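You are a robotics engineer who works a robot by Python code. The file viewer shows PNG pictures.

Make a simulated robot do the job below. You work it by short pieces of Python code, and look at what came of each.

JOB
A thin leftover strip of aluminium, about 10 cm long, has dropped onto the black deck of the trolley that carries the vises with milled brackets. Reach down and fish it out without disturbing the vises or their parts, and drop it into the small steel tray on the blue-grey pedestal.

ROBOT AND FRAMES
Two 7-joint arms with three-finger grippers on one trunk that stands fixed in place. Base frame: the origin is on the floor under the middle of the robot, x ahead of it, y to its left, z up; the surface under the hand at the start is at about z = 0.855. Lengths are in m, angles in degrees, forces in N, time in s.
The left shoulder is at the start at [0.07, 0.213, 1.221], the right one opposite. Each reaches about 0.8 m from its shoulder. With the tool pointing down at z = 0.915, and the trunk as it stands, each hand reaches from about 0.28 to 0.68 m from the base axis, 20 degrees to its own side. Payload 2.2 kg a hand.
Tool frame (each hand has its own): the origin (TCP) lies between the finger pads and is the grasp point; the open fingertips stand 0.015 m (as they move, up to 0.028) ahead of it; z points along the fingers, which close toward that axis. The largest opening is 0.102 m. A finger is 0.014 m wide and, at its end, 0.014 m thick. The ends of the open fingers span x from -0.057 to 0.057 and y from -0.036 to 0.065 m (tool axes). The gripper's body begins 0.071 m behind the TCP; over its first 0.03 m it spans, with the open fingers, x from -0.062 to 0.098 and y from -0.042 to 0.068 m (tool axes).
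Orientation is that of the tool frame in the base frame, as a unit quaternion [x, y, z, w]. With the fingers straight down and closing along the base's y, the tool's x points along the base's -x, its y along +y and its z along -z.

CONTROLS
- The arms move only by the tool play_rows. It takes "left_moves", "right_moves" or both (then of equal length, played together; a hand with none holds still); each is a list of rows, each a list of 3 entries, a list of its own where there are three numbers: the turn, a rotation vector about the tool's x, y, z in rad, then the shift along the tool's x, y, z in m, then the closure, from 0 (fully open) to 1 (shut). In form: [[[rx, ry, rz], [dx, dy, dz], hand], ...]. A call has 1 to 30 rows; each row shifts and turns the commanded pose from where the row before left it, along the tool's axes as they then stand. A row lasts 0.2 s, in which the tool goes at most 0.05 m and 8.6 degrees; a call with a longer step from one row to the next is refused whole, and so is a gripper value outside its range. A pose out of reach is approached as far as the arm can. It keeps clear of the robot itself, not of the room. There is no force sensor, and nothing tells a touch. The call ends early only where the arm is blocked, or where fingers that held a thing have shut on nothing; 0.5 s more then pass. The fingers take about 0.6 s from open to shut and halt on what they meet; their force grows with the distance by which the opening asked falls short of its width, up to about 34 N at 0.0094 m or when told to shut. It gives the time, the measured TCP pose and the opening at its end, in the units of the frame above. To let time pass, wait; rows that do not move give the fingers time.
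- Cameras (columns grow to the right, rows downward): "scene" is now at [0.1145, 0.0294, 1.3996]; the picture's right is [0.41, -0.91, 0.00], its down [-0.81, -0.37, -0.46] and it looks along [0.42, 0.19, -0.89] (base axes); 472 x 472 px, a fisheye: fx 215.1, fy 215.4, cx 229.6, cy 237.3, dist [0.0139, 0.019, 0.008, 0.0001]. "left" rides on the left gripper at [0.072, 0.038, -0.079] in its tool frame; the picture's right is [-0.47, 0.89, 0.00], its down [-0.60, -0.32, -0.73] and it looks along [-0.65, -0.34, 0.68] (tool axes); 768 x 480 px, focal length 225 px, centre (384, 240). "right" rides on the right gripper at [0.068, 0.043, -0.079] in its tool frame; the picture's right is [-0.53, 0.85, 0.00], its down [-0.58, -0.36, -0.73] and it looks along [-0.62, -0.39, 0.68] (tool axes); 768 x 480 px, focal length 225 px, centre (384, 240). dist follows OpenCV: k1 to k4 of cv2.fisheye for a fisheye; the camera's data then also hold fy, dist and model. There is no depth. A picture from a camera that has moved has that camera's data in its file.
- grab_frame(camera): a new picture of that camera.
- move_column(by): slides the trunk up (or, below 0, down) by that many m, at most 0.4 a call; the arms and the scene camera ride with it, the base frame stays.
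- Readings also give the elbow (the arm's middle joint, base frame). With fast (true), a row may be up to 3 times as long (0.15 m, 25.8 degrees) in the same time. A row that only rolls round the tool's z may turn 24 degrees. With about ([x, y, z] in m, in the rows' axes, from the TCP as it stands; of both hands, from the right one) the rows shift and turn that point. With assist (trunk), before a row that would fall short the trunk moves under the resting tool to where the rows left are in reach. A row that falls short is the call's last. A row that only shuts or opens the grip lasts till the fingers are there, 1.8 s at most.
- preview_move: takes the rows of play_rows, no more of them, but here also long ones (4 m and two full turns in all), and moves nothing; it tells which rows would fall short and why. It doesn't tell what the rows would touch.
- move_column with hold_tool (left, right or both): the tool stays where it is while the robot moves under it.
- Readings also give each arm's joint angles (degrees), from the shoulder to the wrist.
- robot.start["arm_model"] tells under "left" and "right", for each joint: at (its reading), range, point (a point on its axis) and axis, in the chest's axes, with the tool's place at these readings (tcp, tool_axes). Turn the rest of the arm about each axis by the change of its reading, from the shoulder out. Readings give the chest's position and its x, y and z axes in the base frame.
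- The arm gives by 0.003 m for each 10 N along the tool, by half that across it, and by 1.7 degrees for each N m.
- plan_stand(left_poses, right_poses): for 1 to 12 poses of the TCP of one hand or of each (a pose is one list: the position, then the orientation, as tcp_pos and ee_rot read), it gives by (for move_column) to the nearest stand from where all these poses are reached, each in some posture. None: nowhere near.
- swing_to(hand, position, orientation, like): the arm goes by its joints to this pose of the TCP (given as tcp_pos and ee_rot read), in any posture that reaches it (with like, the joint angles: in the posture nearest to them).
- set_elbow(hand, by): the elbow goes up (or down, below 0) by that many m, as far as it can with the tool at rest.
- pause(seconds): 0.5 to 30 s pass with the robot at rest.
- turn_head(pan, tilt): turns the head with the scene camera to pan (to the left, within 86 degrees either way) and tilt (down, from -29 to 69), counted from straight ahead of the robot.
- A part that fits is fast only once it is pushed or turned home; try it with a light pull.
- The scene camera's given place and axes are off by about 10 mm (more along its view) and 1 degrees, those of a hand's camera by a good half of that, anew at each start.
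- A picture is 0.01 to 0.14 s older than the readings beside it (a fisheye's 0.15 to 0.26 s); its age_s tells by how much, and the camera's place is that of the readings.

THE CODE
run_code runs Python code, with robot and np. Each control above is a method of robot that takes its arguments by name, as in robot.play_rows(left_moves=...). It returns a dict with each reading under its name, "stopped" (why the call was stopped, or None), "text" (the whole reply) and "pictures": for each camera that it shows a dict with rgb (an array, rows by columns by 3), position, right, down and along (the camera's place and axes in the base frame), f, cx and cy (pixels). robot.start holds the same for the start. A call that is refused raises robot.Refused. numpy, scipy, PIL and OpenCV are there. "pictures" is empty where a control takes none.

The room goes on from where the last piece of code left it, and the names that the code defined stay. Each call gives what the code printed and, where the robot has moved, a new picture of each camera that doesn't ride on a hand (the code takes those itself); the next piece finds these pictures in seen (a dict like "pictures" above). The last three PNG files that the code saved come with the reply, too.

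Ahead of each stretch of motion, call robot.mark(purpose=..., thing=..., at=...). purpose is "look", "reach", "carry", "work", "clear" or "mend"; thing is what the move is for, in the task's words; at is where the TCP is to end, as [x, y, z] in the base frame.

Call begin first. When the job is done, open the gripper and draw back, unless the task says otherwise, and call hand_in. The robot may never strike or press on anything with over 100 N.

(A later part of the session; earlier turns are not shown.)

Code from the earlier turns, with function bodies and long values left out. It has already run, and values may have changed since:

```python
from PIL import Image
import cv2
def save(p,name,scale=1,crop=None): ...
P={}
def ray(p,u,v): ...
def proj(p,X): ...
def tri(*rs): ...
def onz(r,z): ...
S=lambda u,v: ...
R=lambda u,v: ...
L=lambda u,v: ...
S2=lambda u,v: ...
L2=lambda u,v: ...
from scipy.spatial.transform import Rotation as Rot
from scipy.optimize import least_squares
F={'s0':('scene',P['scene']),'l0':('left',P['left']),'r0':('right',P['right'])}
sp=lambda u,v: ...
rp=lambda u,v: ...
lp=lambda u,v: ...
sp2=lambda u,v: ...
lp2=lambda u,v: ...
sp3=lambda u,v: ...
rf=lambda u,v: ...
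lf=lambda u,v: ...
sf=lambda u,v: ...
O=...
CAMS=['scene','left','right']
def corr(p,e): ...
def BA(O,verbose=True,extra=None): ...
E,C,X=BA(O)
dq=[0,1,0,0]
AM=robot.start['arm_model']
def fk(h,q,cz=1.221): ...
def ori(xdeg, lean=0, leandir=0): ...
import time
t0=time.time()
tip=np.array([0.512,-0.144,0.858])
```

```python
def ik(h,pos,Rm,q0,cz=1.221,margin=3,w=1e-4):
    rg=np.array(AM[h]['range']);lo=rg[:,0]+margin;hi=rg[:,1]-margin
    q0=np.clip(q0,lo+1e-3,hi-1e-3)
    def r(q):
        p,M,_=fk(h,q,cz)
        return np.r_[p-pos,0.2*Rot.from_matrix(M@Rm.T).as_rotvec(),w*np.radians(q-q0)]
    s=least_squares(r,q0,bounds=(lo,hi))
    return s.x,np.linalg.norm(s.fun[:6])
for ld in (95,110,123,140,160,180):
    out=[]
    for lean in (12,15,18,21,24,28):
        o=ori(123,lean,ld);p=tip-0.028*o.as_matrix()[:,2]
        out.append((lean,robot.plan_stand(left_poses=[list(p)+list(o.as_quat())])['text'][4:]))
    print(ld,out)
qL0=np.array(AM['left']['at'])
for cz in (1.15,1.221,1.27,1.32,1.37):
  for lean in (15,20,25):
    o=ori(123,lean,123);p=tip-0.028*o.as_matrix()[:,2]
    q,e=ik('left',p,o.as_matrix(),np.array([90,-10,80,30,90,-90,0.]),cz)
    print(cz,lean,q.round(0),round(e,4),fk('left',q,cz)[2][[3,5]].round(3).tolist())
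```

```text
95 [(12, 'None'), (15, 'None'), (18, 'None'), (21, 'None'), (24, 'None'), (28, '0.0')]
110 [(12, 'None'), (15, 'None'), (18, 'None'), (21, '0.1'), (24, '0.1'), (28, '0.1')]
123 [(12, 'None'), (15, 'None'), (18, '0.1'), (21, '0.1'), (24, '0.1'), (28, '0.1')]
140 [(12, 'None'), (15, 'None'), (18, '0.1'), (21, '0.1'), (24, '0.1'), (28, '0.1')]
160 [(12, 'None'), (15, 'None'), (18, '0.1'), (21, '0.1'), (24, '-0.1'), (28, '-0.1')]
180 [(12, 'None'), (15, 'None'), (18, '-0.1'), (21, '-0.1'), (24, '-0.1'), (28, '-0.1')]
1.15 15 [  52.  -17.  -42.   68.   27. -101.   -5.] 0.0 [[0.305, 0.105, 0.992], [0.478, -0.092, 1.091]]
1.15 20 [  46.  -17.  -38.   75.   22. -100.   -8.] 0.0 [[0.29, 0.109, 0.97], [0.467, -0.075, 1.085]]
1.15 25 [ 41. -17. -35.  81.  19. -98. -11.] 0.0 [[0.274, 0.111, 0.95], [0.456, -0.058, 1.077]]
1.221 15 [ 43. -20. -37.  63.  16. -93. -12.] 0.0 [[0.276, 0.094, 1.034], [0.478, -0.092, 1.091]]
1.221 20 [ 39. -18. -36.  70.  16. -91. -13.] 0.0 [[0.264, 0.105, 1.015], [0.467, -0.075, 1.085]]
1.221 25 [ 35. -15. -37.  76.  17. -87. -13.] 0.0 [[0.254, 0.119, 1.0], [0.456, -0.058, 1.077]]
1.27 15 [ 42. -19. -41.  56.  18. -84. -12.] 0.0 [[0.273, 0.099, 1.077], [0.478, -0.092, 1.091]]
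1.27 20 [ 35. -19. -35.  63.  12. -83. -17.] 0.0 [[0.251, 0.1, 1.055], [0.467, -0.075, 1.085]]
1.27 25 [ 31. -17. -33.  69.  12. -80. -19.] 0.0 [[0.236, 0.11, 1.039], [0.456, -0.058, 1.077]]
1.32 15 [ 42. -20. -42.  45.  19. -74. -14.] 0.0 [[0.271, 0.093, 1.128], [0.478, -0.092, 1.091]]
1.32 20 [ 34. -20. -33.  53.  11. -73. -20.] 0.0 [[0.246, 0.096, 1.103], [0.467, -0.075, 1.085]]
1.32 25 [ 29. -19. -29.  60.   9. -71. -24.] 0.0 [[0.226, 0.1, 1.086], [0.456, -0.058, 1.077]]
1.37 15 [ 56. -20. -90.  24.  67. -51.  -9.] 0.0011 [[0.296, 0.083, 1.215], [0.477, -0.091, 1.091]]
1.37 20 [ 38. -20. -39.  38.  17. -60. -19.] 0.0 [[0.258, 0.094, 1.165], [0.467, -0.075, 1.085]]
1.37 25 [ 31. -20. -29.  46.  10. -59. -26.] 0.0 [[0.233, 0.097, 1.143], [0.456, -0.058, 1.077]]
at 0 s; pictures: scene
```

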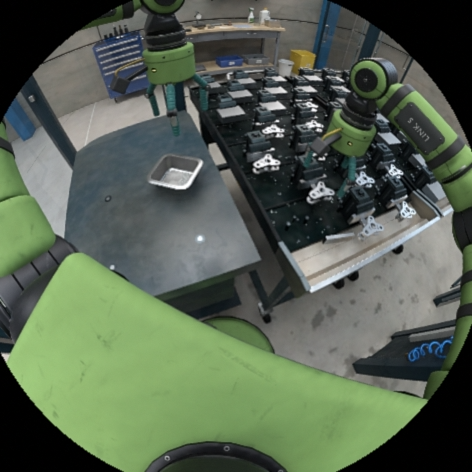

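```python
def projN(p,Xs):
    d=Xs-p['position'];x,y,z=d@p['right'],d@p['down'],d@p['along']
    if p.get('model')=='fisheye':
        r=np.hypot(x,y);th=np.arctan2(r,z);k=p['dist'];td=th*(1+k[0]*th**2+k[1]*th**4+k[2]*th**6+k[3]*th**8)
        return p['cx']+p['f']*td*x/r,p['cy']+p['fy']*td*y/r
    z=np.where(z>1e-3,z,1e-3)
    return p['cx']+p['f']*x/z,p['cy']+p['f']*y/z
def ortho(p,z,xr,yr,res=0.0005,grid=0.05):
    xs=np.arange(xr[1],xr[0],-res);ys=np.arange(yr[1],yr[0],-res)
    Y,Xx=np.meshgrid(ys,xs);G=np.stack([Xx,Y,np.full_like(Xx,z)],-1)
    u,v=projN(p,G)
    im=cv2.remap(np.ascontiguousarray(p['rgb']),u.astype(np.float32),v.astype(np.float32),cv2.INTER_CUBIC)
    for x in np.arange(np.ceil(xr[0]/grid)*grid,xr[1],grid):
        r=int(round((xr[1]-x)/res));cv2.line(im,(0,r),(im.shape[1],r),(255,80,80),1);cv2.putText(im,'%.2f'%x,(2,r-3),0,.5,(255,255,0),1)
    for y in np.arange(np.ceil(yr[0]/grid)*grid,yr[1],grid):
        c=int(round((yr[1]-y)/res));cv2.line(im,(c,0),(c,im.shape[0]),(255,80,80),1);cv2.putText(im,'%.2f'%y,(c+2,14),0,.5,(255,255,0),1)
    return im
Image.fromarray(ortho(C['s0'],0.865,(0.2,0.8),(-0.55,0.25),0.0006)).save('o1.png')
Image.fromarray(ortho(C['r0'],0.865,(0.35,0.75),(-0.35,0.15),0.0004)).save('o2.png')
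Image.fromarray(np.hstack([ortho(C['l0'],0.855,(0.4,0.7),(0.3,0.6),0.0005),ortho(C['s0'],0.855,(0.4,0.7),(0.3,0.6),0.0005)])).save('o3.png')
print('hose',tri(ray(C['s0'],*sf(1020,888)),ray(C['r0'],*rf(318,318))))
```

```text
hose (array([ 0.3353, -0.8024,  0.4979]), [0.0049, 0.0049])
at 0 s; pictures: o1.png, o2.png, o3.png
```

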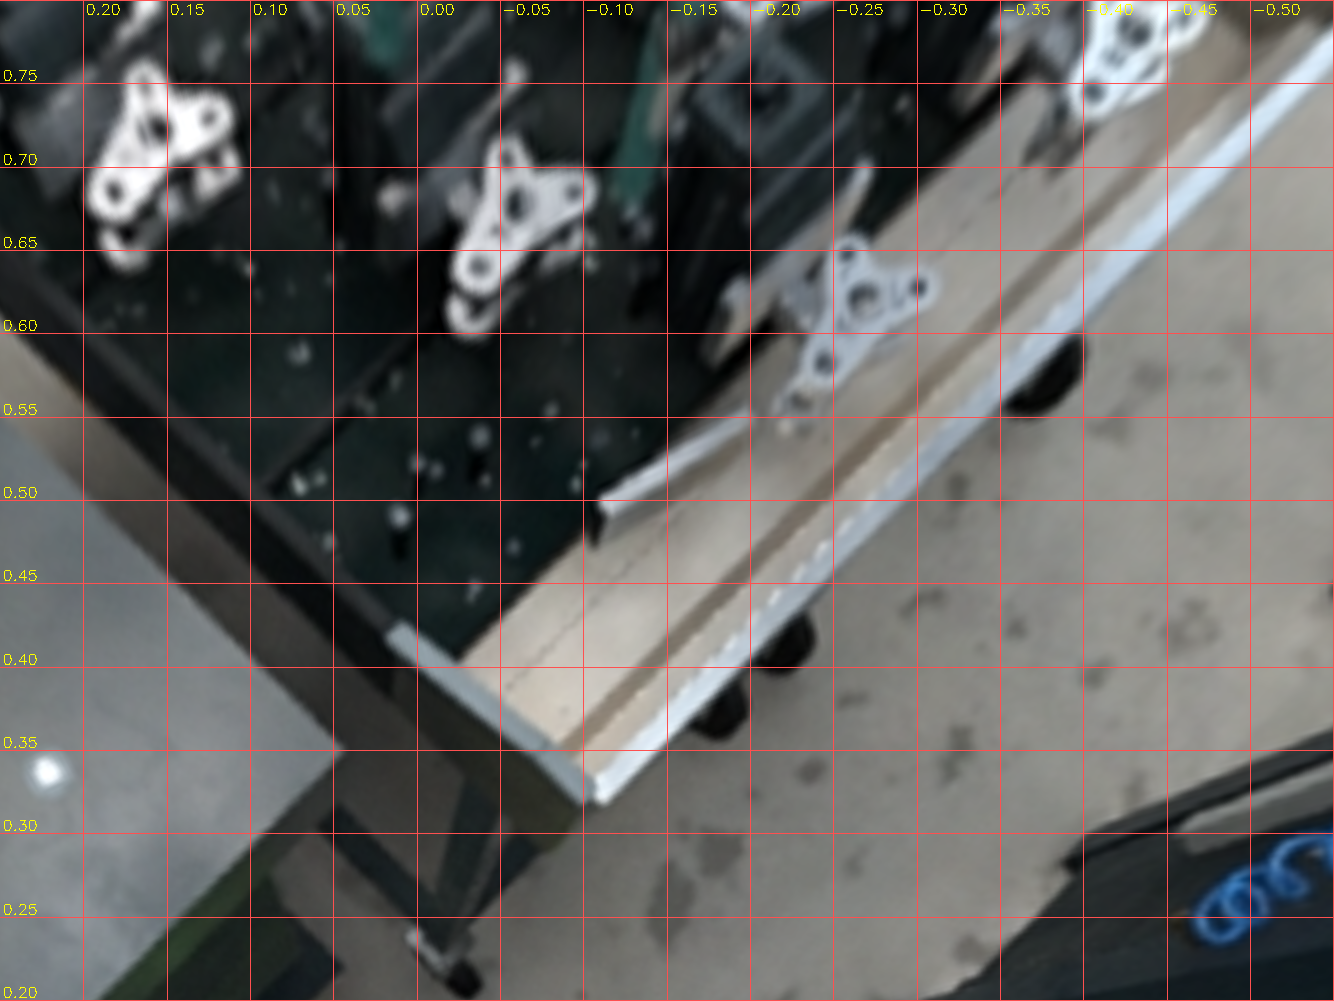

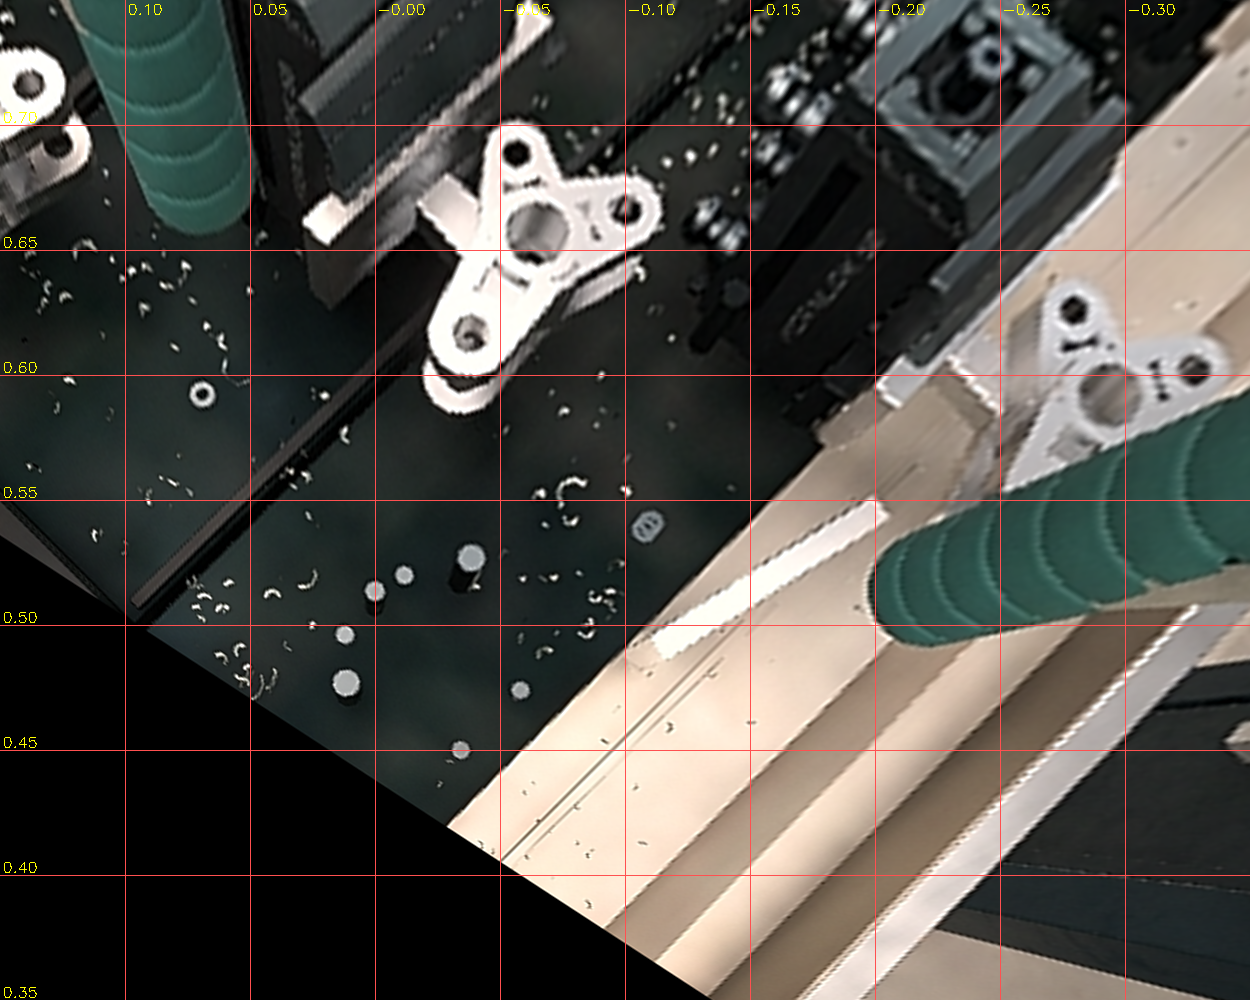

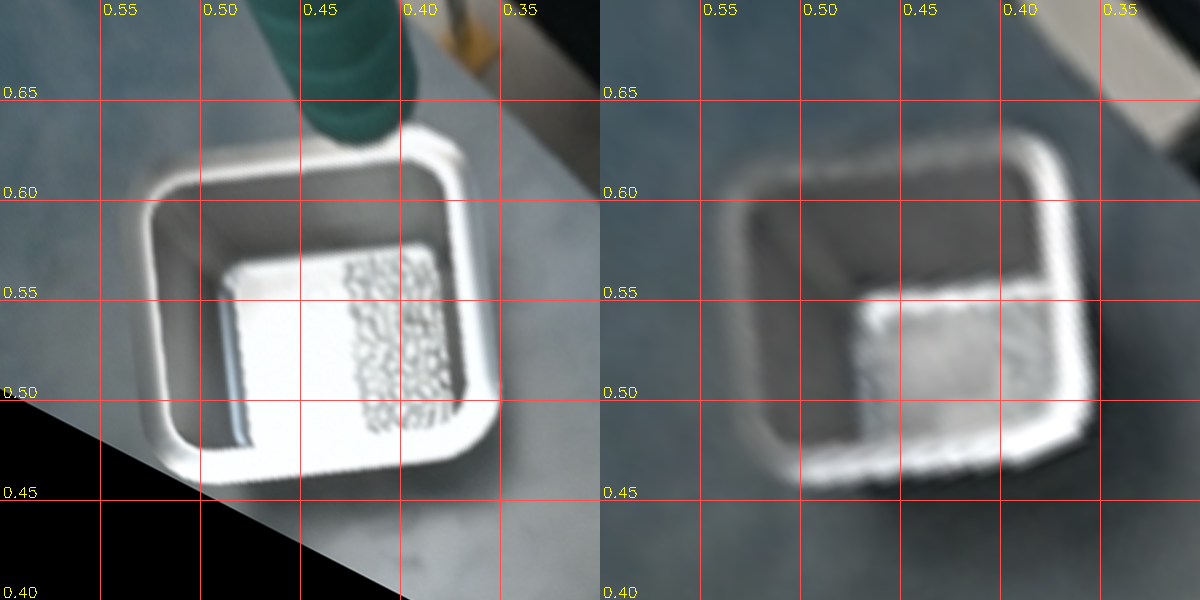

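```python
from scipy.spatial.transform import Slerp
def rows_from(p0,R0,poses,grips):
    rows=[];p=np.array(p0);Rc=R0
    for (pn,Rn),g in zip(poses,grips):
        rows.append([list(map(float,(Rc.inv()*Rn).as_rotvec())),list(map(float,Rc.inv().apply(np.array(pn)-p))),float(g)])
        p=np.array(pn);Rc=Rn
    return rows
def ease(n):
    t=np.arange(1,n+1)/n
    return 0.35*t+0.65*(3*t**2-2*t**3)
def line(p0,R0,p1,R1,n,g0,g1):
    s=ease(n);sl=Slerp([0,1],Rot.concatenate([R0,R1]))
    return rows_from(p0,R0,[(np.array(p0)+(np.array(p1)-p0)*a,sl(min(a,1))) for a in s],np.clip(g0+(g1-g0)*s,0,1))
st=robot.start
def pose(r,h): return np.array(r[h+'_tcp_pos']),Rot.from_quat(r[h+'_ee_rot'])
pL,RL=pose(st,'left');pR,RR=pose(st,'right')
rr=line(pR,RR,[0.40,-0.37,1.087],RR,10,0,0)+[[[0,0,0],[0,0,0],0]]*8
ll=line(pL,RL,[0.48,-0.10,1.02],ori(123,12,123),18,0,0.4)
print(robot.preview_move(left_moves=ll,right_moves=rr)['text'])
print(robot.preview_move(right_moves=rr[:10])['text'])
```

```text
left hand would fall short: row 10, 11, 12, 13, 14, 15, 16, 17, 18 (row 10: joint 1, 2 at its end (1 is at the shoulder); short by 0.026 m and 4.0 degrees; no clear posture reaches the last pose from here; it does with the tool turned by [8.0, -12.0, 3.0] degrees about the base axes; with assist the robot looks for a place from which the rows are in reach)
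every row is in reach
at 0 s; pictures: scene
```

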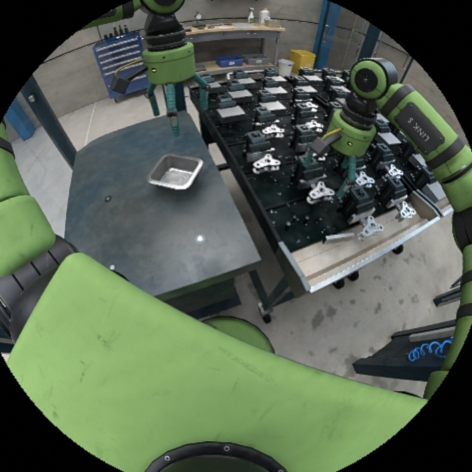

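```python
rng=np.random.default_rng(0)
def sols(h,pos,Rm,cz=1.221,n=120):
    rg=np.array(AM[h]['range']);out=[]
    for i in range(n):
        q,e=ik(h,np.array(pos),Rm,rng.uniform(rg[:,0],rg[:,1]),cz,margin=4)
        if e<1e-3 and all(np.abs(q-o).max()>15 for o in out): out.append(q)
    return out
def swing_eval(h,q0,q1,cz=1.221):
    T=[fk(h,q0+(q1-q0)*s,cz) for s in np.linspace(0,1,25)]
    ps=np.array([t[0] for t in T]);a,b=ps[0],ps[-1];u=(b-a)/np.linalg.norm(b-a)
    tt=np.clip((ps-a)@u,0,np.linalg.norm(b-a));dev=np.linalg.norm(ps-a-tt[:,None]*u,axis=1).max()
    return round(dev,3),round(ps[:,2].min(),3),round(max(np.degrees(np.arccos(-t[1][2,2])) for t in T))
o=ori(123,15,123)
ss=sols('left',[0.49,-0.11,1.0],o.as_matrix(),n=100)
for q in sorted(ss,key=lambda q:np.abs(q-qL0).sum()):
    print(q.round(0),int(np.abs(q-qL0).sum()),swing_eval('left',qL0,q),fk('left',q)[2][3].round(2))
```

```text
[ 77.   2. -75.  81.  69. -87.  18.] 449 (np.float64(0.234), np.float64(0.931), 34) [0.37 0.2  1.16]
[ 95.   3. -99.  81.  91. -68.  22.] 484 (np.float64(0.196), np.float64(0.973), 45) [0.37 0.2  1.24]
[  53.  -13.  -41.   81.   32. -111.   -1.] 487 (np.float64(0.303), np.float64(0.864), 23) [0.31 0.13 1.06]
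[ 109.   -2. -118.   81.  110.  -52.   19.] 521 (np.float64(0.168), np.float64(1.0), 55) [0.36 0.18 1.31]
[  83.    3.  -84.   81. -103.   80. -159.] 980 (np.float64(0.323), np.float64(1.0), 103) [0.37 0.2  1.19]
[  99.    2. -104.   81.  -85.   64. -158.] 980 (np.float64(0.318), np.float64(1.0), 99) [0.37 0.2  1.26]
[ 109.   -2. -118.   81.  -70.   52. -162.] 985 (np.float64(0.311), np.float64(1.0), 97) [0.36 0.18 1.31]
[ 117.   -7. -129.   81.  -54.   43. -168.] 992 (np.float64(0.301), np.float64(1.0), 93) [0.34 0.15 1.34]
[  65.   -3.  -60.   81. -125.   99. -168.] 993 (np.float64(0.325), np.float64(0.993), 105) [0.35 0.17 1.11]
at 0 s; pictures: none, as the robot has not moved
```

```python
tgt=[0.42,-0.37,1.087]
robot.mark(purpose="clear",thing="right hand out of the way to the aluminium strip",at=tgt)
st=robot.play_rows(right_moves=line(pR,RR,tgt,RR,10,0,0))
print(st['text'])
p=robot.grab_frame(camera='right')['pictures']['right'];F['r1']=('right',p)
save(p,'r.png',2)
for lean in (0,5,10,15):
    o=ori(123,lean,123);pp=tip-0.028*o.as_matrix()[:,2]
    print(lean,robot.plan_stand(left_poses=[list(pp)+list(o.as_quat())])['text'])
```

```text
time_s: 2.6
left_tcp_pos: [0.4308, 0.2782, 1.1809]
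left_ee_rot: [-0.001, 1.0, 0.0, 0.0]
left_opening: 0.1
left_joint angles: [-29.8, 131.2, 41.9, 103.2, 125.0, -86.2, 37.0]
left_elbow: [0.1959, 0.4256, 1.398]
right_tcp_pos: [0.4194, -0.3699, 1.088]
right_ee_rot: [-0.001, 1.0, 0.001, 0.001]
right_opening: 0.0997
right_joint angles: [88.3, 73.7, -72.9, 107.0, -85.8, 104.9, -146.2]
right_elbow: [0.181, -0.4953, 1.226]
right joints allow a turn about the tool's z of: [310.0, -20.0]
trunk travel left (down, up): [-0.759, 0.181]
chest position: [-0.0005, -0.0008, 1.2233]
chest axes: [[1.0, -0.0001, -0.0001], [0.0001, 1.0, -0.0001], [0.0001, 0.0001, 1.0]]
head pan, tilt: [24.5, 62.3]
0 by: None
5 by: -0.1
10 by: -0.1
15 by: -0.1
at 3 s; pictures: scene, r.png
```

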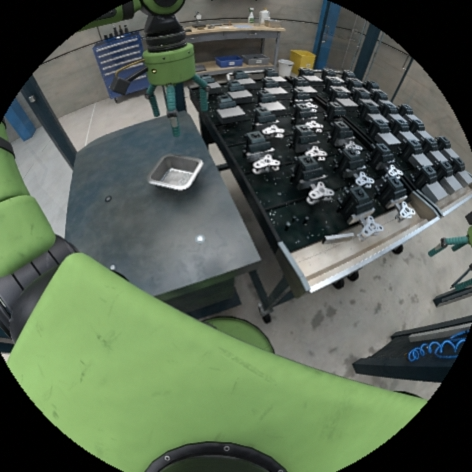

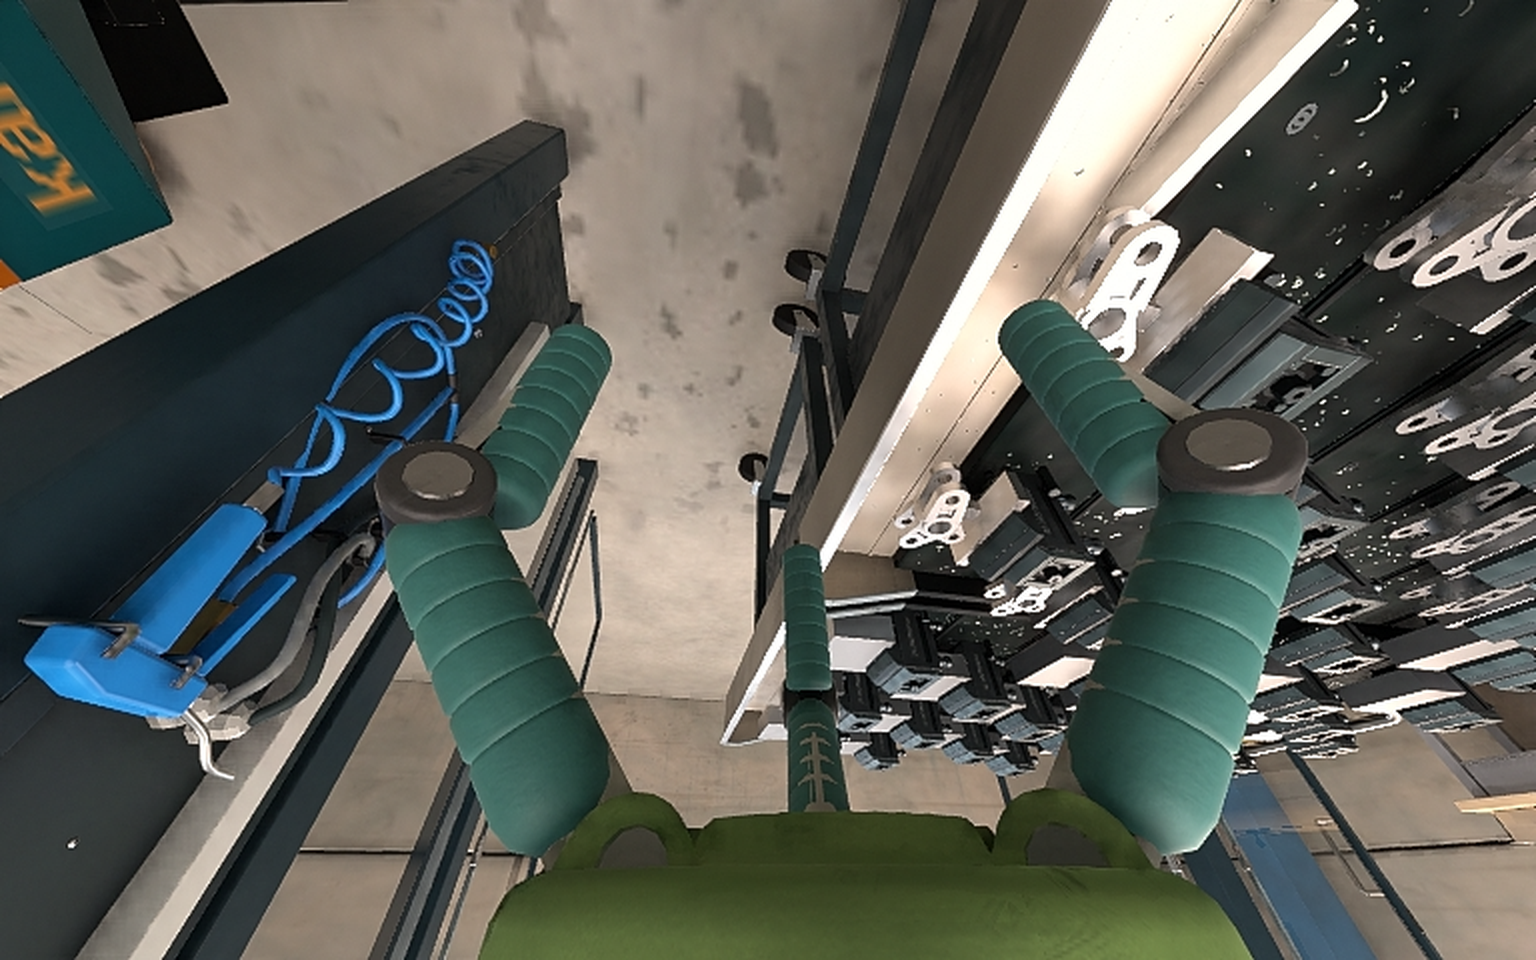

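```python
save(F['r1'][1],'r.png',5,crop=(508,0,768,220))
save(F['r0'][1],'r0.png',12,crop=(290,100,400,210))
for lean in (15,18,20,22,25):
    o=ori(123,lean,123);pp=tip-0.028*o.as_matrix()[:,2]
    print(lean,robot.plan_stand(left_poses=[list(pp)+list(o.as_quat())])['text'])
```

```text
15 by: -0.1
18 by: -0.1
20 by: -0.1
22 by: -0.1
25 by: -0.1
at 3 s; pictures: scene, r.png, r0.png
```

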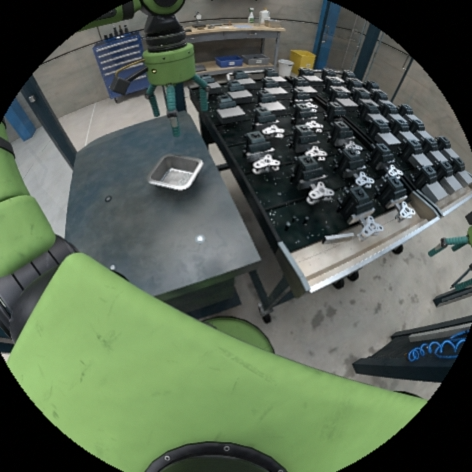

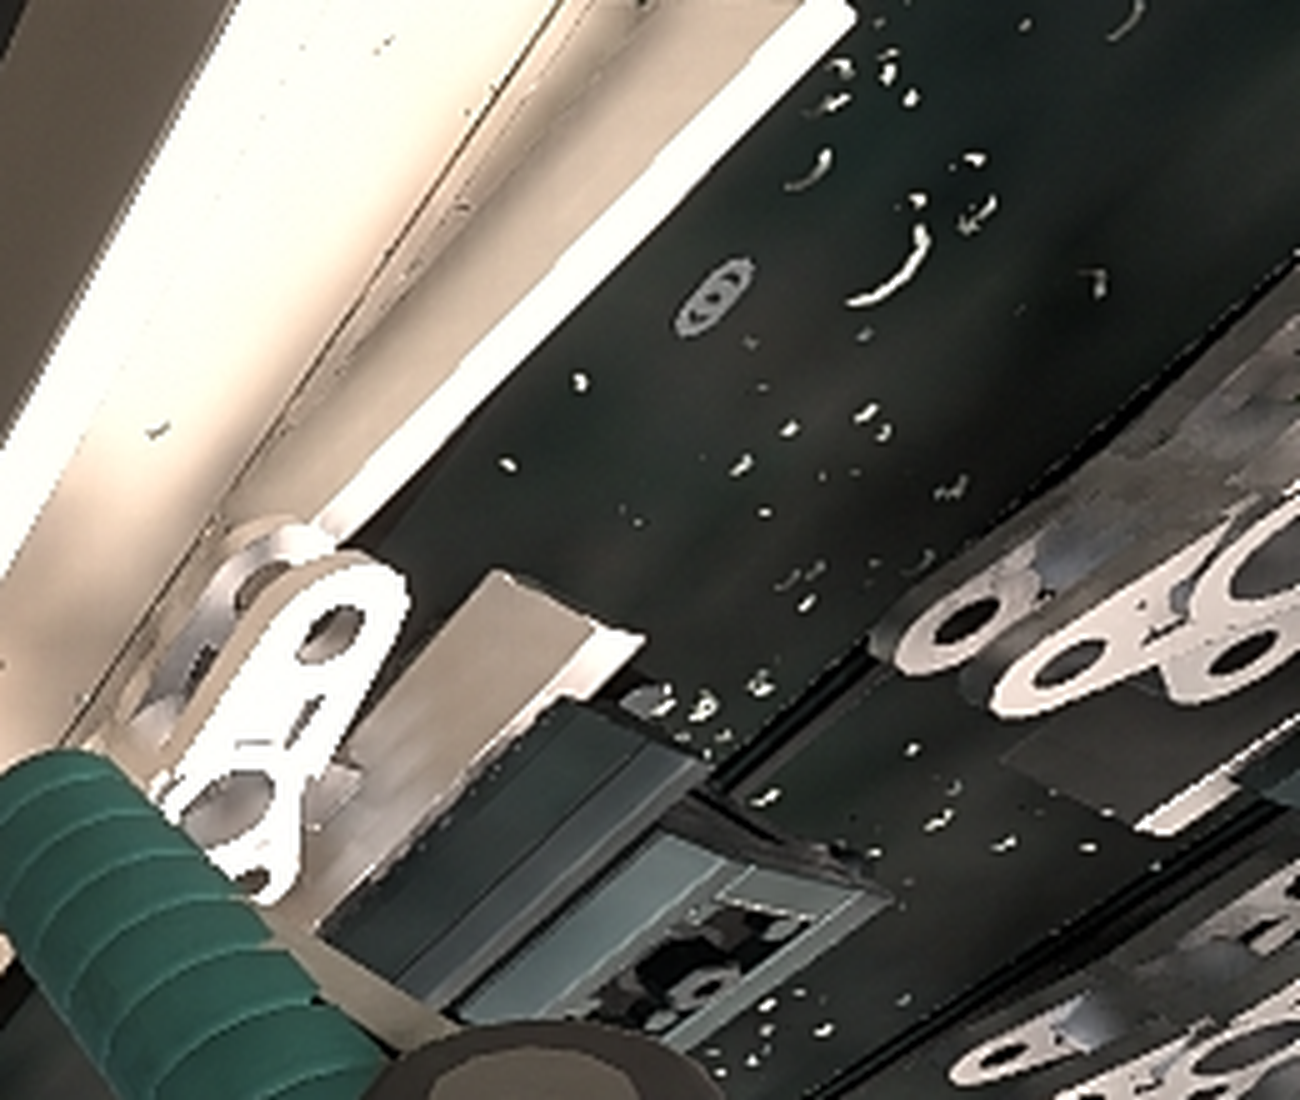

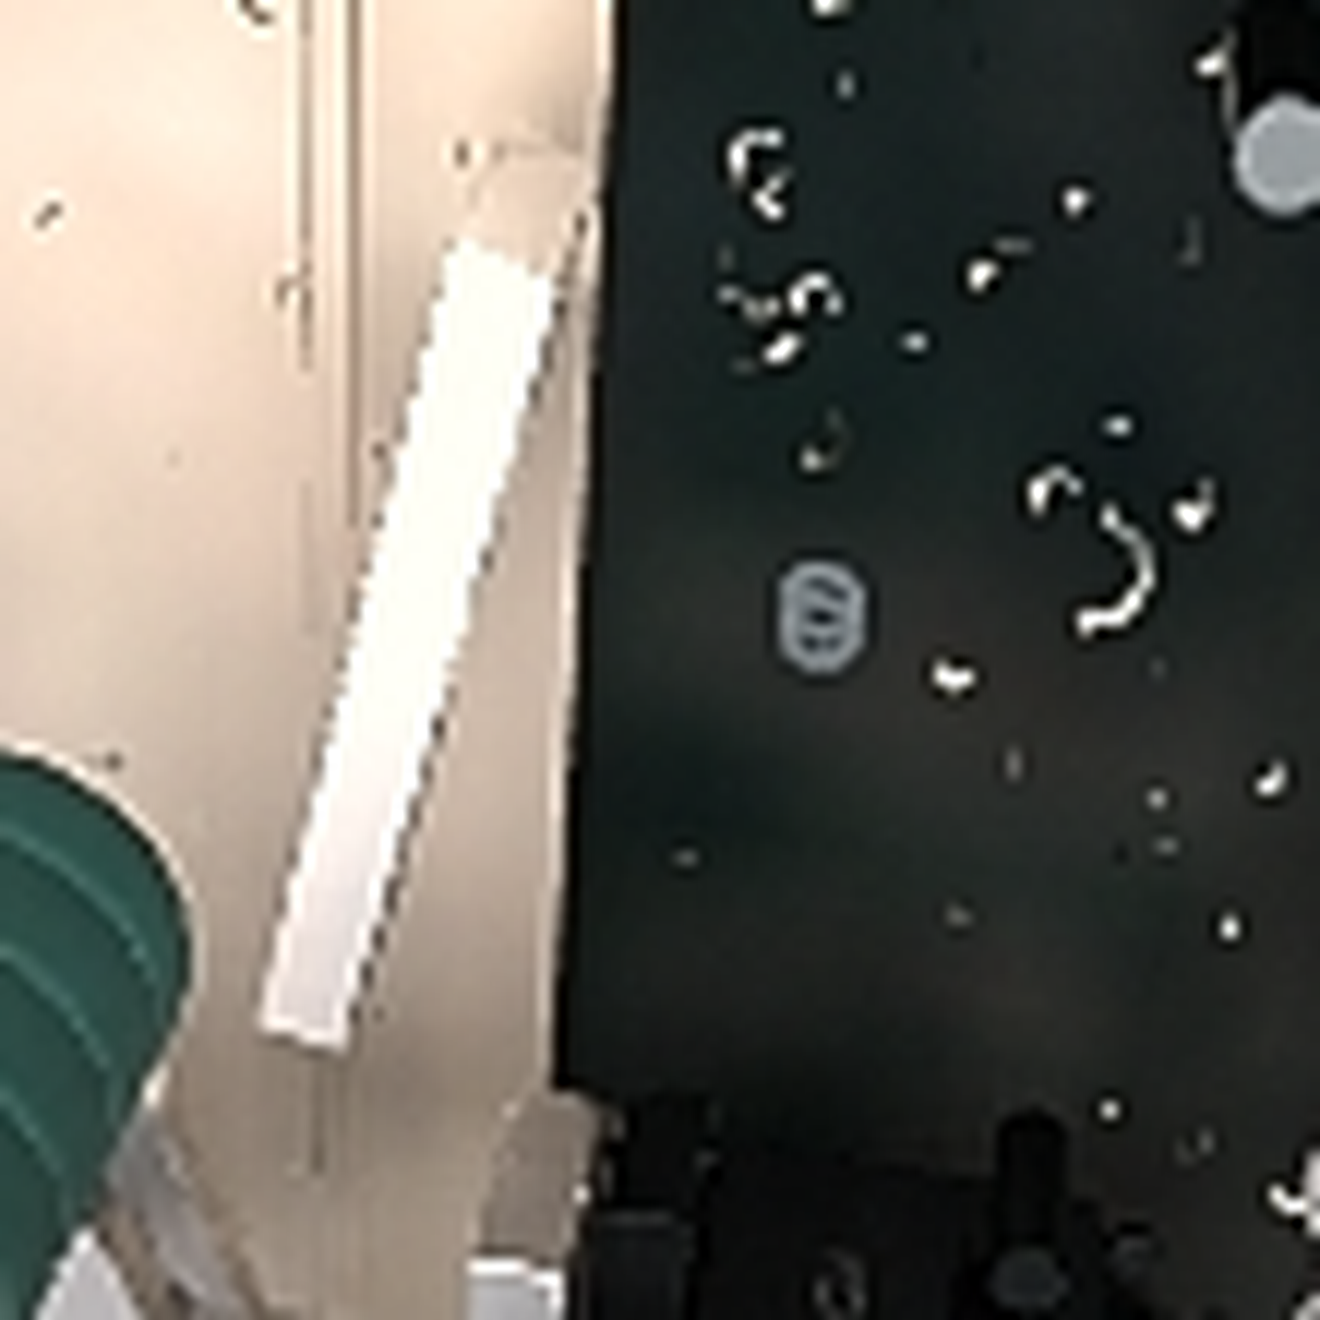

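```python
r1p=lambda u,v:(508+u/5-.5,v/5-.5)
r0z=lambda u,v:(290+u/12-.5,100+v/12-.5)
O['b2_1']['r1']=r1p(331,634);O['b2_big']['r1']=r1p(228,808);O['b2_3']['r1']=r1p(248,884)
O['b1_2']['r1']=r1p(1066,668);O['b1_3']['r1']=r1p(1242,660)
O['washer']={'r0':r0z(822,616),'r1':r1p(714,297)}
for i,(a,b) in enumerate([((685,857),(581,381)),((953,676),(864,334)),((1271,778),(1097,281)),((1230,926),(952,488)),((1110,1108),(807,603)),((1118,425),(974,159)),((915,342),(911,97)),((1190,514),(985,212)),((1090,622),(860,301)),((781,348),(836,102)),((958,915),(790,428))]):
    t=tri(ray(C['r0'],*r0z(*a)),ray(corr(F['r1'][1],E['right']),*r1p(*b)));print(i,t)
C1=corr(F['r1'][1],E['right'])
a=ortho(C['r0'],0.855,(0.47,0.63),(-0.22,-0.04),0.00025,grid=0.04);b=ortho(C1,0.855,(0.47,0.63),(-0.22,-0.04),0.00025,grid=0.04)
Image.fromarray(np.hstack([a,b])).save('o.png')
```

```text
0 (array([ 0.5459, -0.1379,  0.8678]), [0.0075, 0.0075])
1 (array([ 0.5507, -0.0965,  0.8778]), [0.0017, 0.0017])
2 (array([ 0.567 , -0.0672,  0.888 ]), [0.0067, 0.0067])
3 (array([ 0.5888, -0.0833,  0.8896]), [0.0017, 0.0017])
4 (array([ 0.5996, -0.1074,  0.8937]), [0.0013, 0.0013])
5 (array([ 0.5414, -0.0692,  0.8576]), [0.0011, 0.0011])
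6 (array([ 0.5216, -0.083 ,  0.8583]), [0.001, 0.001])
7 (array([ 0.5528, -0.067 ,  0.8604]), [0.0016, 0.0016])
8 (array([ 0.5583, -0.0842,  0.8595]), [0.0009, 0.0009])
9 (array([ 0.514 , -0.0957,  0.859 ]), [0.0009, 0.0009])
10 (array([ 0.567 , -0.1093,  0.8835]), [0.0041, 0.0041])
at 3 s; pictures: o.png
```

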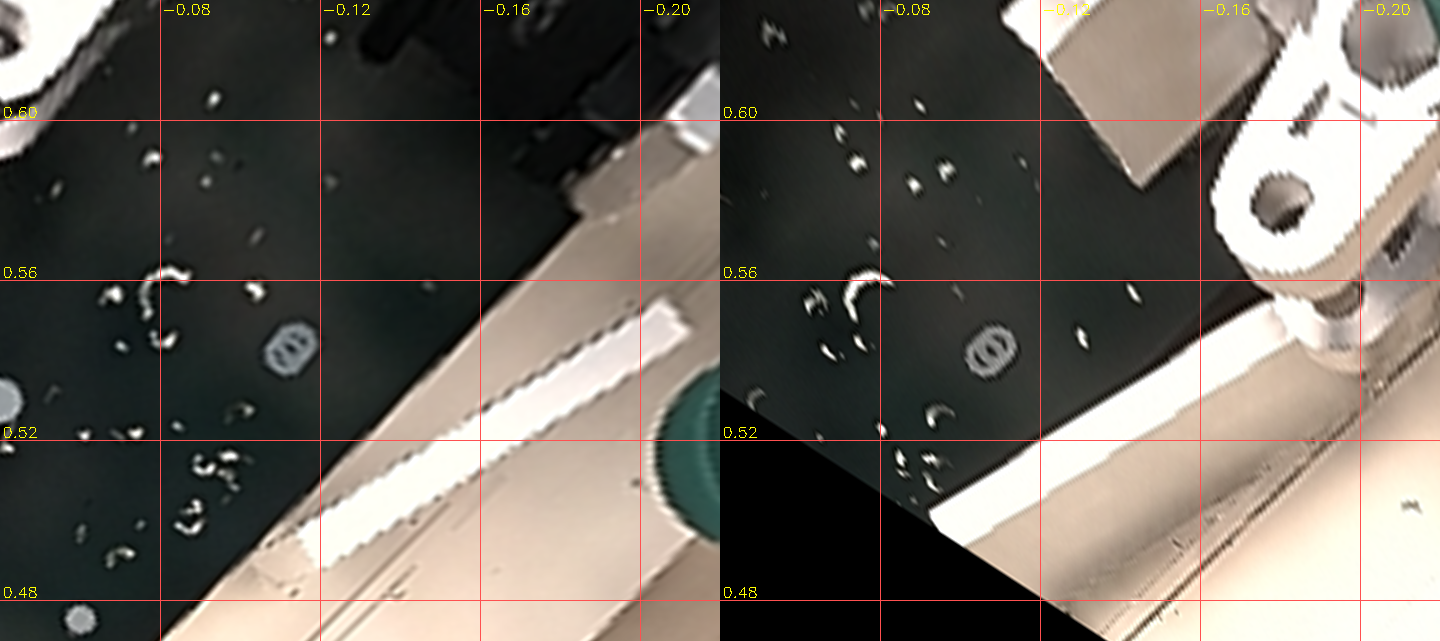

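```python
def o2p(c,u,v): return tuple(proj(c,[0.63-v*0.00025,-0.04-u*0.00025,0.855]))
for i,(a,b) in enumerate([((214,98),(920,105)),((152,158),(857,163)),((206,181),(914,185)),((428,286),(1133,293)),((122,346),(828,352)),((178,426),(881,429)),((112,295),(815,301)),((186,276),(888,282)),((229,456),(933,461)),((132,127),(840,133))]):
    O['chip%d'%i]={'r0':o2p(C['r0'],*a),'r1':o2p(C1,b[0]-720,b[1])}
O['strip_nc']={'r0':r0z(556,272),'r1':r1p(857,15)}
O['jaw_top']={'r0':r0z(560,1272),'r1':r1p(645,638)}
def extra(X,C):
    zs=np.array([X[n][2] for n in X if n.startswith('chip')])
    return np.r_[(zs-zs.mean())/0.001,(zs.mean()-0.856)/0.004]
E,C,X=BA(O,extra=extra)
zt=X['strip_nc'][2]
cs=[onz(ray(C['r0'],*r0z(*a)),zt) for a in [(556,272),(455,240),(258,1025),(345,1053)]]
print(cs,np.linalg.norm(cs[0]-cs[1]),np.linalg.norm(cs[2]-cs[3]),np.linalg.norm(cs[0]-cs[3]))
n_=(cs[0]+cs[1])/2;f_=(cs[2]+cs[3])/2;print(n_,f_,(n_+f_)/2,np.degrees(np.arctan2(*(n_-f_)[[1,0]])))
a=ortho(C['r0'],zt,(0.45,0.63),(-0.24,-0.06),0.00025,grid=0.02);b=ortho(C['r1'],zt,(0.45,0.63),(-0.24,-0.06),0.00025,grid=0.02)
Image.fromarray(np.hstack([a,b])).save('o.png')
```

```text
scene [ 0.0024 -0.0002  0.0083] [ 0.3366 -0.0596 -0.3066]
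left [0.0047 0.0004 0.0018] [ 0.119   0.2327 -0.0012]
right [-0.0047 -0.0009 -0.0045] [-0.1261 -1.304   0.3668]
strip_n [ 0.4884 -0.1104  0.8744] sd [0.0046 0.005  0.0047] {'s0': 0.0, 'r0': 0.0}
strip_f [ 0.5432 -0.1971  0.8735] sd [0.0047 0.0054 0.0041] {'s0': 0.1, 'r0': 0.2, 'l0': 0.4}
b1_big [ 0.6139 -0.0532  0.9231] sd [0.0047 0.0049 0.0037] {'s0': 0.4, 'r0': 0.1, 'l0': 0.1}
b1_1 [ 0.5814 -0.0323  0.923 ] sd [0.0046 0.0048 0.0037] {'s0': 0.6, 'r0': 0.2, 'l0': 0.1}
b1_2 [ 0.6237 -0.0839  0.9206] sd [0.0044 0.0048 0.0031] {'s0': 0.4, 'r0': 0.4, 'l0': 0.1, 'r1': 0.2}
b1_3 [ 0.6468 -0.0488  0.916 ] sd [0.0045 0.0048 0.0032] {'s0': 0.2, 'r0': 0.5, 'l0': 0.1, 'r1': 0.3}
b2_big [ 0.5598 -0.2365  0.9245] sd [0.0044 0.0048 0.0031] {'s0': 0.3, 'r0': 0.0, 'r1': 0.1}
b2_2 [ 0.5705 -0.2683  0.9206] sd [0.0047 0.0058 0.004 ] {'s0': 0.1, 'r0': 0.3, 'l0': 0.5}
b2_3 [ 0.5915 -0.2317  0.9175] sd [0.0045 0.0049 0.0031] {'s0': 0.0, 'r0': 0.0, 'l0': 0.1, 'r1': 0.1}
b2_1 [ 0.527  -0.2156  0.9252] sd [0.0044 0.0048 0.0031] {'s0': 0.2, 'l0': 0.7, 'r1': 0.1}
pinA [ 0.5203 -0.0371  0.886 ] sd [0.0045 0.0048 0.0038] {'s0': 0.3, 'r0': 0.1, 'l0': 0.1}
pinB [ 0.5094 -0.0013  0.8811] sd [0.0045 0.0047 0.0038] {'s0': 0.1, 'r0': 0.0, 'l0': 0.1}
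pinC [0.474  0.0093 0.8863] sd [0.0044 0.0047 0.0038] {'s0': 0.3, 'r0': 0.2, 'l0': 0.2}
vise2 [ 0.6321 -0.1675  0.9584] sd [0.0069 0.0072 0.0065] {'s0': 0.6, 'r0': 0.4, 'l0': 1.3}
corner [ 0.3004 -0.0974  0.9083] sd [0.0047 0.0062 0.0055] {'s0': 0.3, 'l0': 0.2}
b3_big [0.6567 0.1394 0.9216] sd [0.007  0.0054 0.0066] {'s0': 0.1, 'r0': 0.0}
b3_1 [0.627  0.1638 0.9183] sd [0.006  0.0054 0.0059] {'s0': 0.0, 'r0': 0.0}
b3_2 [0.6673 0.1111 0.9191] sd [0.0079 0.0053 0.0075] {'s0': 0.3, 'r0': 0.1}
b3_3 [0.6951 0.1494 0.9077] sd [0.0081 0.0058 0.0073] {'s0': 0.5, 'r0': 0.1}
tray_nl [0.4797 0.5244 0.8366] sd [0.0076 0.0114 0.0182] {'s0': 0.1, 'l0': 0.0}
tray_fl [0.616  0.5327 0.8466] sd [0.0182 0.0158 0.0265] {'s0': 1.4, 'l0': 0.4}
tray_fr [0.6176 0.3738 0.8649] sd [0.0117 0.0064 0.0154] {'s0': 0.4, 'l0': 0.2}
tray_nr [0.4921 0.3635 0.8509] sd [0.0069 0.0058 0.0136] {'s0': 0.7, 'l0': 0.2}
tray_bfl [0.5876 0.506  0.8045] sd [0.0132 0.0118 0.0223] {'s0': 0.5, 'l0': 0.2}
ped_corner [0.3786 0.0447 0.797 ] sd [0.0047 0.0049 0.0052] {'s0': 0.5, 'l0': 0.2}
washer [ 0.5411 -0.1132  0.8577] sd [0.0045 0.0049 0.0031] {'r0': 0.0, 'r1': 0.0}
chip0 [ 0.6034 -0.0952  0.8565] sd [0.0045 0.0049 0.0031] {'r0': 0.2, 'r1': 0.2}
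chip1 [ 0.5887 -0.0797  0.8566] sd [0.0045 0.0049 0.0031] {'r0': 0.1, 'r1': 0.1}
chip2 [ 0.5834 -0.0934  0.8563] sd [0.0045 0.0049 0.0031] {'r0': 0.2, 'r1': 0.1}
chip3 [ 0.5564 -0.1477  0.8566] sd [0.0045 0.0049 0.003 ] {'r0': 0.3, 'r1': 0.2}
chip4 [ 0.5422 -0.072   0.8565] sd [0.0045 0.0049 0.003 ] {'r0': 0.2, 'r1': 0.2}
chip5 [ 0.5225 -0.0856  0.8569] sd [0.0045 0.0049 0.003 ] {'r0': 0.1, 'r1': 0.1}
chip6 [ 0.5545 -0.0693  0.8569] sd [0.0045 0.0049 0.003 ] {'r0': 0.3, 'r1': 0.2}
chip7 [ 0.559  -0.0875  0.857 ] sd [0.0045 0.0049 0.003 ] {'r0': 0.4, 'r1': 0.2}
chip8 [ 0.5147 -0.0982  0.8568] sd [0.0045 0.0049 0.003 ] {'r0': 0.1, 'r1': 0.1}
chip9 [ 0.5966 -0.0751  0.8562] sd [0.0045 0.0049 0.0031] {'r0': 0.2, 'r1': 0.2}
strip_nc [ 0.4932 -0.1085  0.8722] sd [0.0045 0.0049 0.0031] {'r0': 0.9, 'r1': 0.4}
jaw_top [ 0.5638 -0.1616  0.9246] sd [0.0044 0.0048 0.003 ] {'r0': 0.1, 'r1': 0.1}
[array([ 0.4924, -0.108 ,  0.8722]), array([ 0.4844, -0.1146,  0.8722]), array([ 0.5392, -0.2021,  0.8722]), array([ 0.5484, -0.1958,  0.8722])] 0.010362209803998483 0.011097669541763104 0.10410098554079648
[ 0.4884 -0.1113  0.8722] [ 0.5438 -0.1989  0.8722] [ 0.5161 -0.1551  0.8722] 122.30874700050138
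at 3 s; pictures: o.png
```

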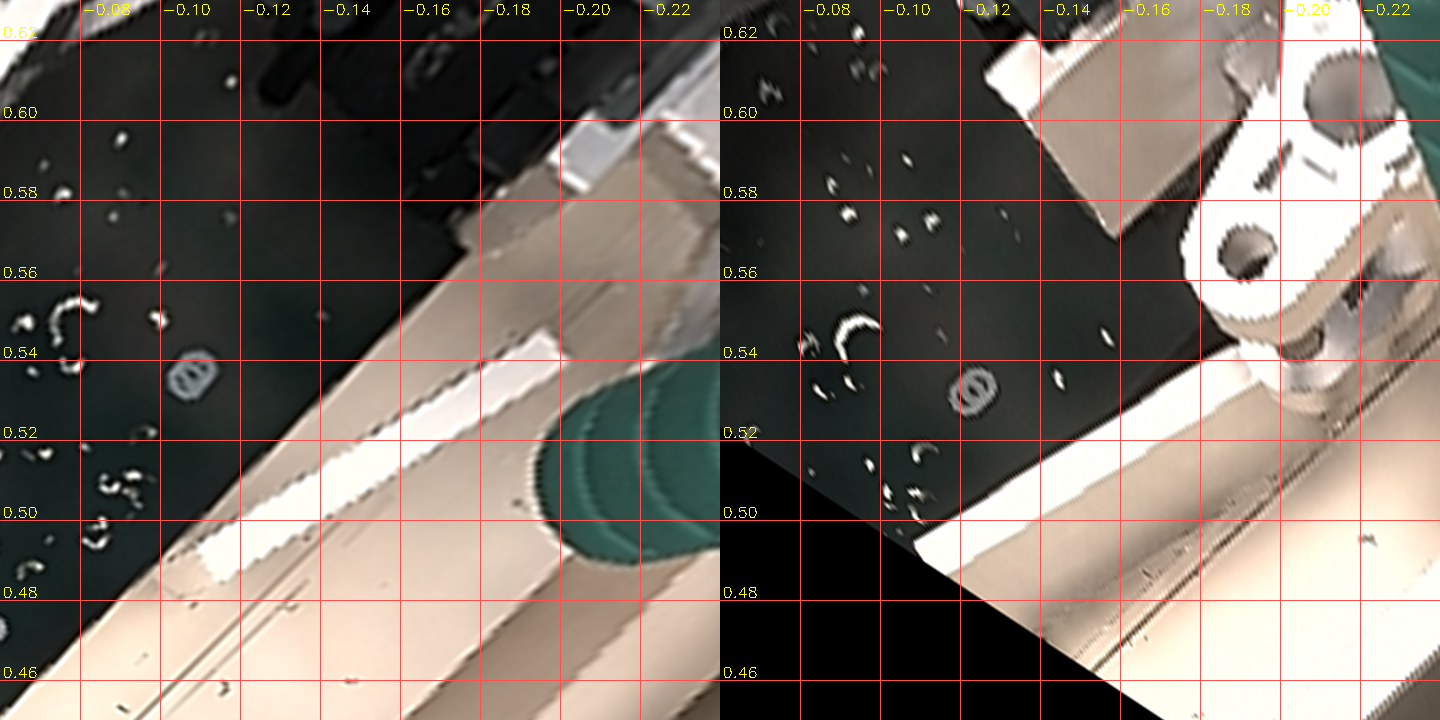

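```python
pL,RL=pose(st,'left')
tip=np.array([0.510,-0.1455,0.861])
for lean in (8,12,15,20):
    o=ori(122.3,lean,122.3);zt_=o.as_matrix()[:,2];pp=tip-0.028*zt_
    print(lean,pp,robot.preview_move(left_moves=line(pL,RL,pp,o,20,0,0.4))['text'])
qL=np.array(st['left_joint angles'])
o=ori(122.3,14,122.3);zt_=o.as_matrix()[:,2];pg=tip-0.028*zt_
for cz in (1.223,1.15):
  for back in (0.12,0.15):
    pre=pg-back*zt_
    for seed in ([95,3,-99,81,91,-68,22],[109,-2,-118,81,110,-52,19]):
        q,e=ik('left',pre,o.as_matrix(),np.array(seed,float),cz)
        qg,eg=ik('left',pg,o.as_matrix(),q,cz)
        print(cz,back,pre,q.round(0),swing_eval('left',qL,q,cz),qg.round(0),round(eg,4))
q,e=ik('left',pg-0.14*zt_,o.as_matrix(),np.array([109,-2,-118,81,110,-52,19.]),1.223)
for s in np.linspace(0,1,11):
    p_,M_,pts=fk('left',qL+(q-qL)*s,1.223);print(round(s,1),p_.round(3),M_[:,2].round(2),pts[3].round(2))
```

```text
8 [ 0.5079 -0.1422  0.8887] left hand would fall short: row 9, 10, 11, 12, 13, 14, 15, 16, 17, 18, 19, 20 (row 9: joint 1, 2 at its end (1 is at the shoulder); short by 0.011 m and 1.0 degrees; another posture of the arm reaches the last pose; with assist the robot looks for a place from which the rows are in reach)
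12 [ 0.5069 -0.1406  0.8884] left hand would fall short: row 10, 11, 12, 13, 14, 15, 16, 17, 18, 19, 20 (row 10: joint 1, 2 at its end (1 is at the shoulder); short by 0.036 m and 4.0 degrees; another posture of the arm reaches the last pose; with assist the robot looks for a place from which the rows are in reach)
15 [ 0.5061 -0.1394  0.888 ] left hand would fall short: row 10, 11, 12, 13, 14, 15, 16, 17, 18, 19, 20 (row 10: joint 1, 2 at its end (1 is at the shoulder); short by 0.03 m and 3.0 degrees; another posture of the arm reaches the last pose; with assist the robot looks for a place from which the rows are in reach)
20 [ 0.5049 -0.1374  0.8873] left hand would fall short: row 10, 11, 12, 13, 14, 15, 16, 17, 18, 19, 20 (row 10: joint 1, 2 at its end (1 is at the shoulder); short by 0.018 m and 2.0 degrees; another posture of the arm reaches the last pose; with assist the robot looks for a place from which the rows are in reach)
1.223 0.12 [ 0.4909 -0.1152  1.0046] [ 95.   1. -99.  79.  92. -69.  20.] (np.float64(0.197), np.float64(0.973), 46) [  82.   -8. -105.   61.   86.  -60.   14.] 0.0
1.223 0.12 [ 0.4909 -0.1152  1.0046] [ 108.   -3. -117.   79.  111.  -54.   17.] (np.float64(0.168), np.float64(1.004), 56) [  92.  -12. -123.   61.  107.  -48.   12.] 0.0
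1.223 0.15 [ 0.487  -0.1091  1.0337] [ 98.   3. -97.  81.  94. -72.  21.] (np.float64(0.179), np.float64(0.998), 46) [  82.   -8. -105.   61.   86.  -60.   14.] 0.0
1.223 0.15 [ 0.487  -0.1091  1.0337] [ 112.   -1. -115.   81.  113.  -57.   16.] (np.float64(0.153), np.float64(1.028), 56) [  92.  -12. -123.   61.  107.  -48.   12.] 0.0
1.15 0.12 [ 0.4909 -0.1152  1.0046] [102.   1. -94.  77.  98. -76.  18.] (np.float64(0.169), np.float64(0.95), 49) [  90.   -5. -101.   67.   90.  -66.   16.] 0.0
1.15 0.12 [ 0.4909 -0.1152  1.0046] [ 115.   -2. -112.   77.  117.  -62.   14.] (np.float64(0.147), np.float64(0.978), 58) [ 101.  -10. -119.   67.  110.  -53.   13.] 0.0
1.15 0.15 [ 0.487  -0.1091  1.0337] [104.   2. -92.  78. 100. -79.  18.] (np.float64(0.161), np.float64(0.971), 49) [  90.   -5. -101.   67.   90.  -66.   16.] 0.0
1.15 0.15 [ 0.487  -0.1091  1.0337] [ 118.   -0. -110.   78.  118.  -65.   13.] (np.float64(0.141), np.float64(0.996), 58) [ 101.  -10. -119.   67.  110.  -54.   13.] 0.0
0.0 [0.431 0.279 1.182] [-0. -0. -1.] [0.19 0.43 1.4 ]
0.1 [0.428 0.362 1.178] [ 0.11 -0.15 -0.98] [0.14 0.47 1.36]
0.2 [0.422 0.408 1.143] [ 0.21 -0.33 -0.92] [0.1 0.5 1.3]
0.3 [0.432 0.405 1.092] [ 0.27 -0.51 -0.82] [0.1  0.51 1.23]
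0.4 [0.461 0.351 1.046] [ 0.26 -0.67 -0.7 ] [0.13 0.51 1.17]
0.5 [0.494 0.258 1.023] [ 0.18 -0.78 -0.6 ] [0.18 0.48 1.13]
0.6 [0.512 0.143 1.024] [ 0.05 -0.83 -0.56] [0.25 0.43 1.12]
0.7 [0.508 0.032 1.034] [-0.09 -0.79 -0.6 ] [0.31 0.38 1.14]
0.8 [ 0.487 -0.054  1.038] [-0.15 -0.66 -0.73] [0.35 0.31 1.19]
0.9 [ 0.473 -0.102  1.03 ] [-0.08 -0.46 -0.89] [0.37 0.24 1.25]
1.0 [ 0.488 -0.111  1.024] [ 0.13 -0.2  -0.97] [0.36 0.18 1.32]
at 3 s; pictures: scene
```

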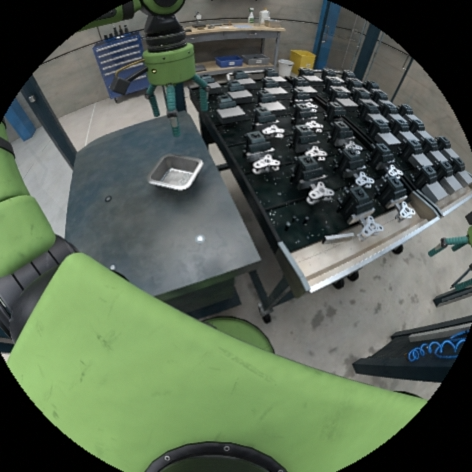

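```python
pre=pg-0.14*zt_
robot.mark(purpose="reach",thing="aluminium strip",at=[float(v) for v in pg])
try:
    st=robot.swing_to(hand='left',position=[float(v) for v in pre],orientation=[float(v) for v in o.as_quat()],like=[float(v) for v in q])
    print(st['text'])
    p=robot.grab_frame(camera='left')['pictures']['left'];F['l1']=('left',p)
    save(p,'l.png',2)
except robot.Refused as e: print('refused',e)
```

```text
time_s: 8.3
left_tcp_pos: [0.4877, -0.1114, 1.0244]
left_ee_rot: [0.48, 0.869, -0.06, 0.108]
left_opening: 0.1
left_joint angles: [108.0, -0.6, -111.9, 80.2, 108.0, -59.1, 17.9]
left_elbow: [0.3596, 0.184, 1.3021]
right_tcp_pos: [0.4191, -0.3699, 1.088]
right_ee_rot: [-0.001, 1.0, 0.0, 0.001]
right_opening: 0.0997
right_joint angles: [90.8, 73.9, -75.6, 107.0, -85.2, 104.5, -146.2]
right_elbow: [0.1781, -0.4948, 1.2302]
trunk travel left (down, up): [-0.759, 0.181]
chest position: [0.001, 0.0, 1.2216]
chest axes: [[1.0, 0.0, 0.0001], [0.0, 1.0, 0.0], [-0.0001, 0.0, 1.0]]
head pan, tilt: [24.5, 62.3]
at 8 s; pictures: scene, l.png
```

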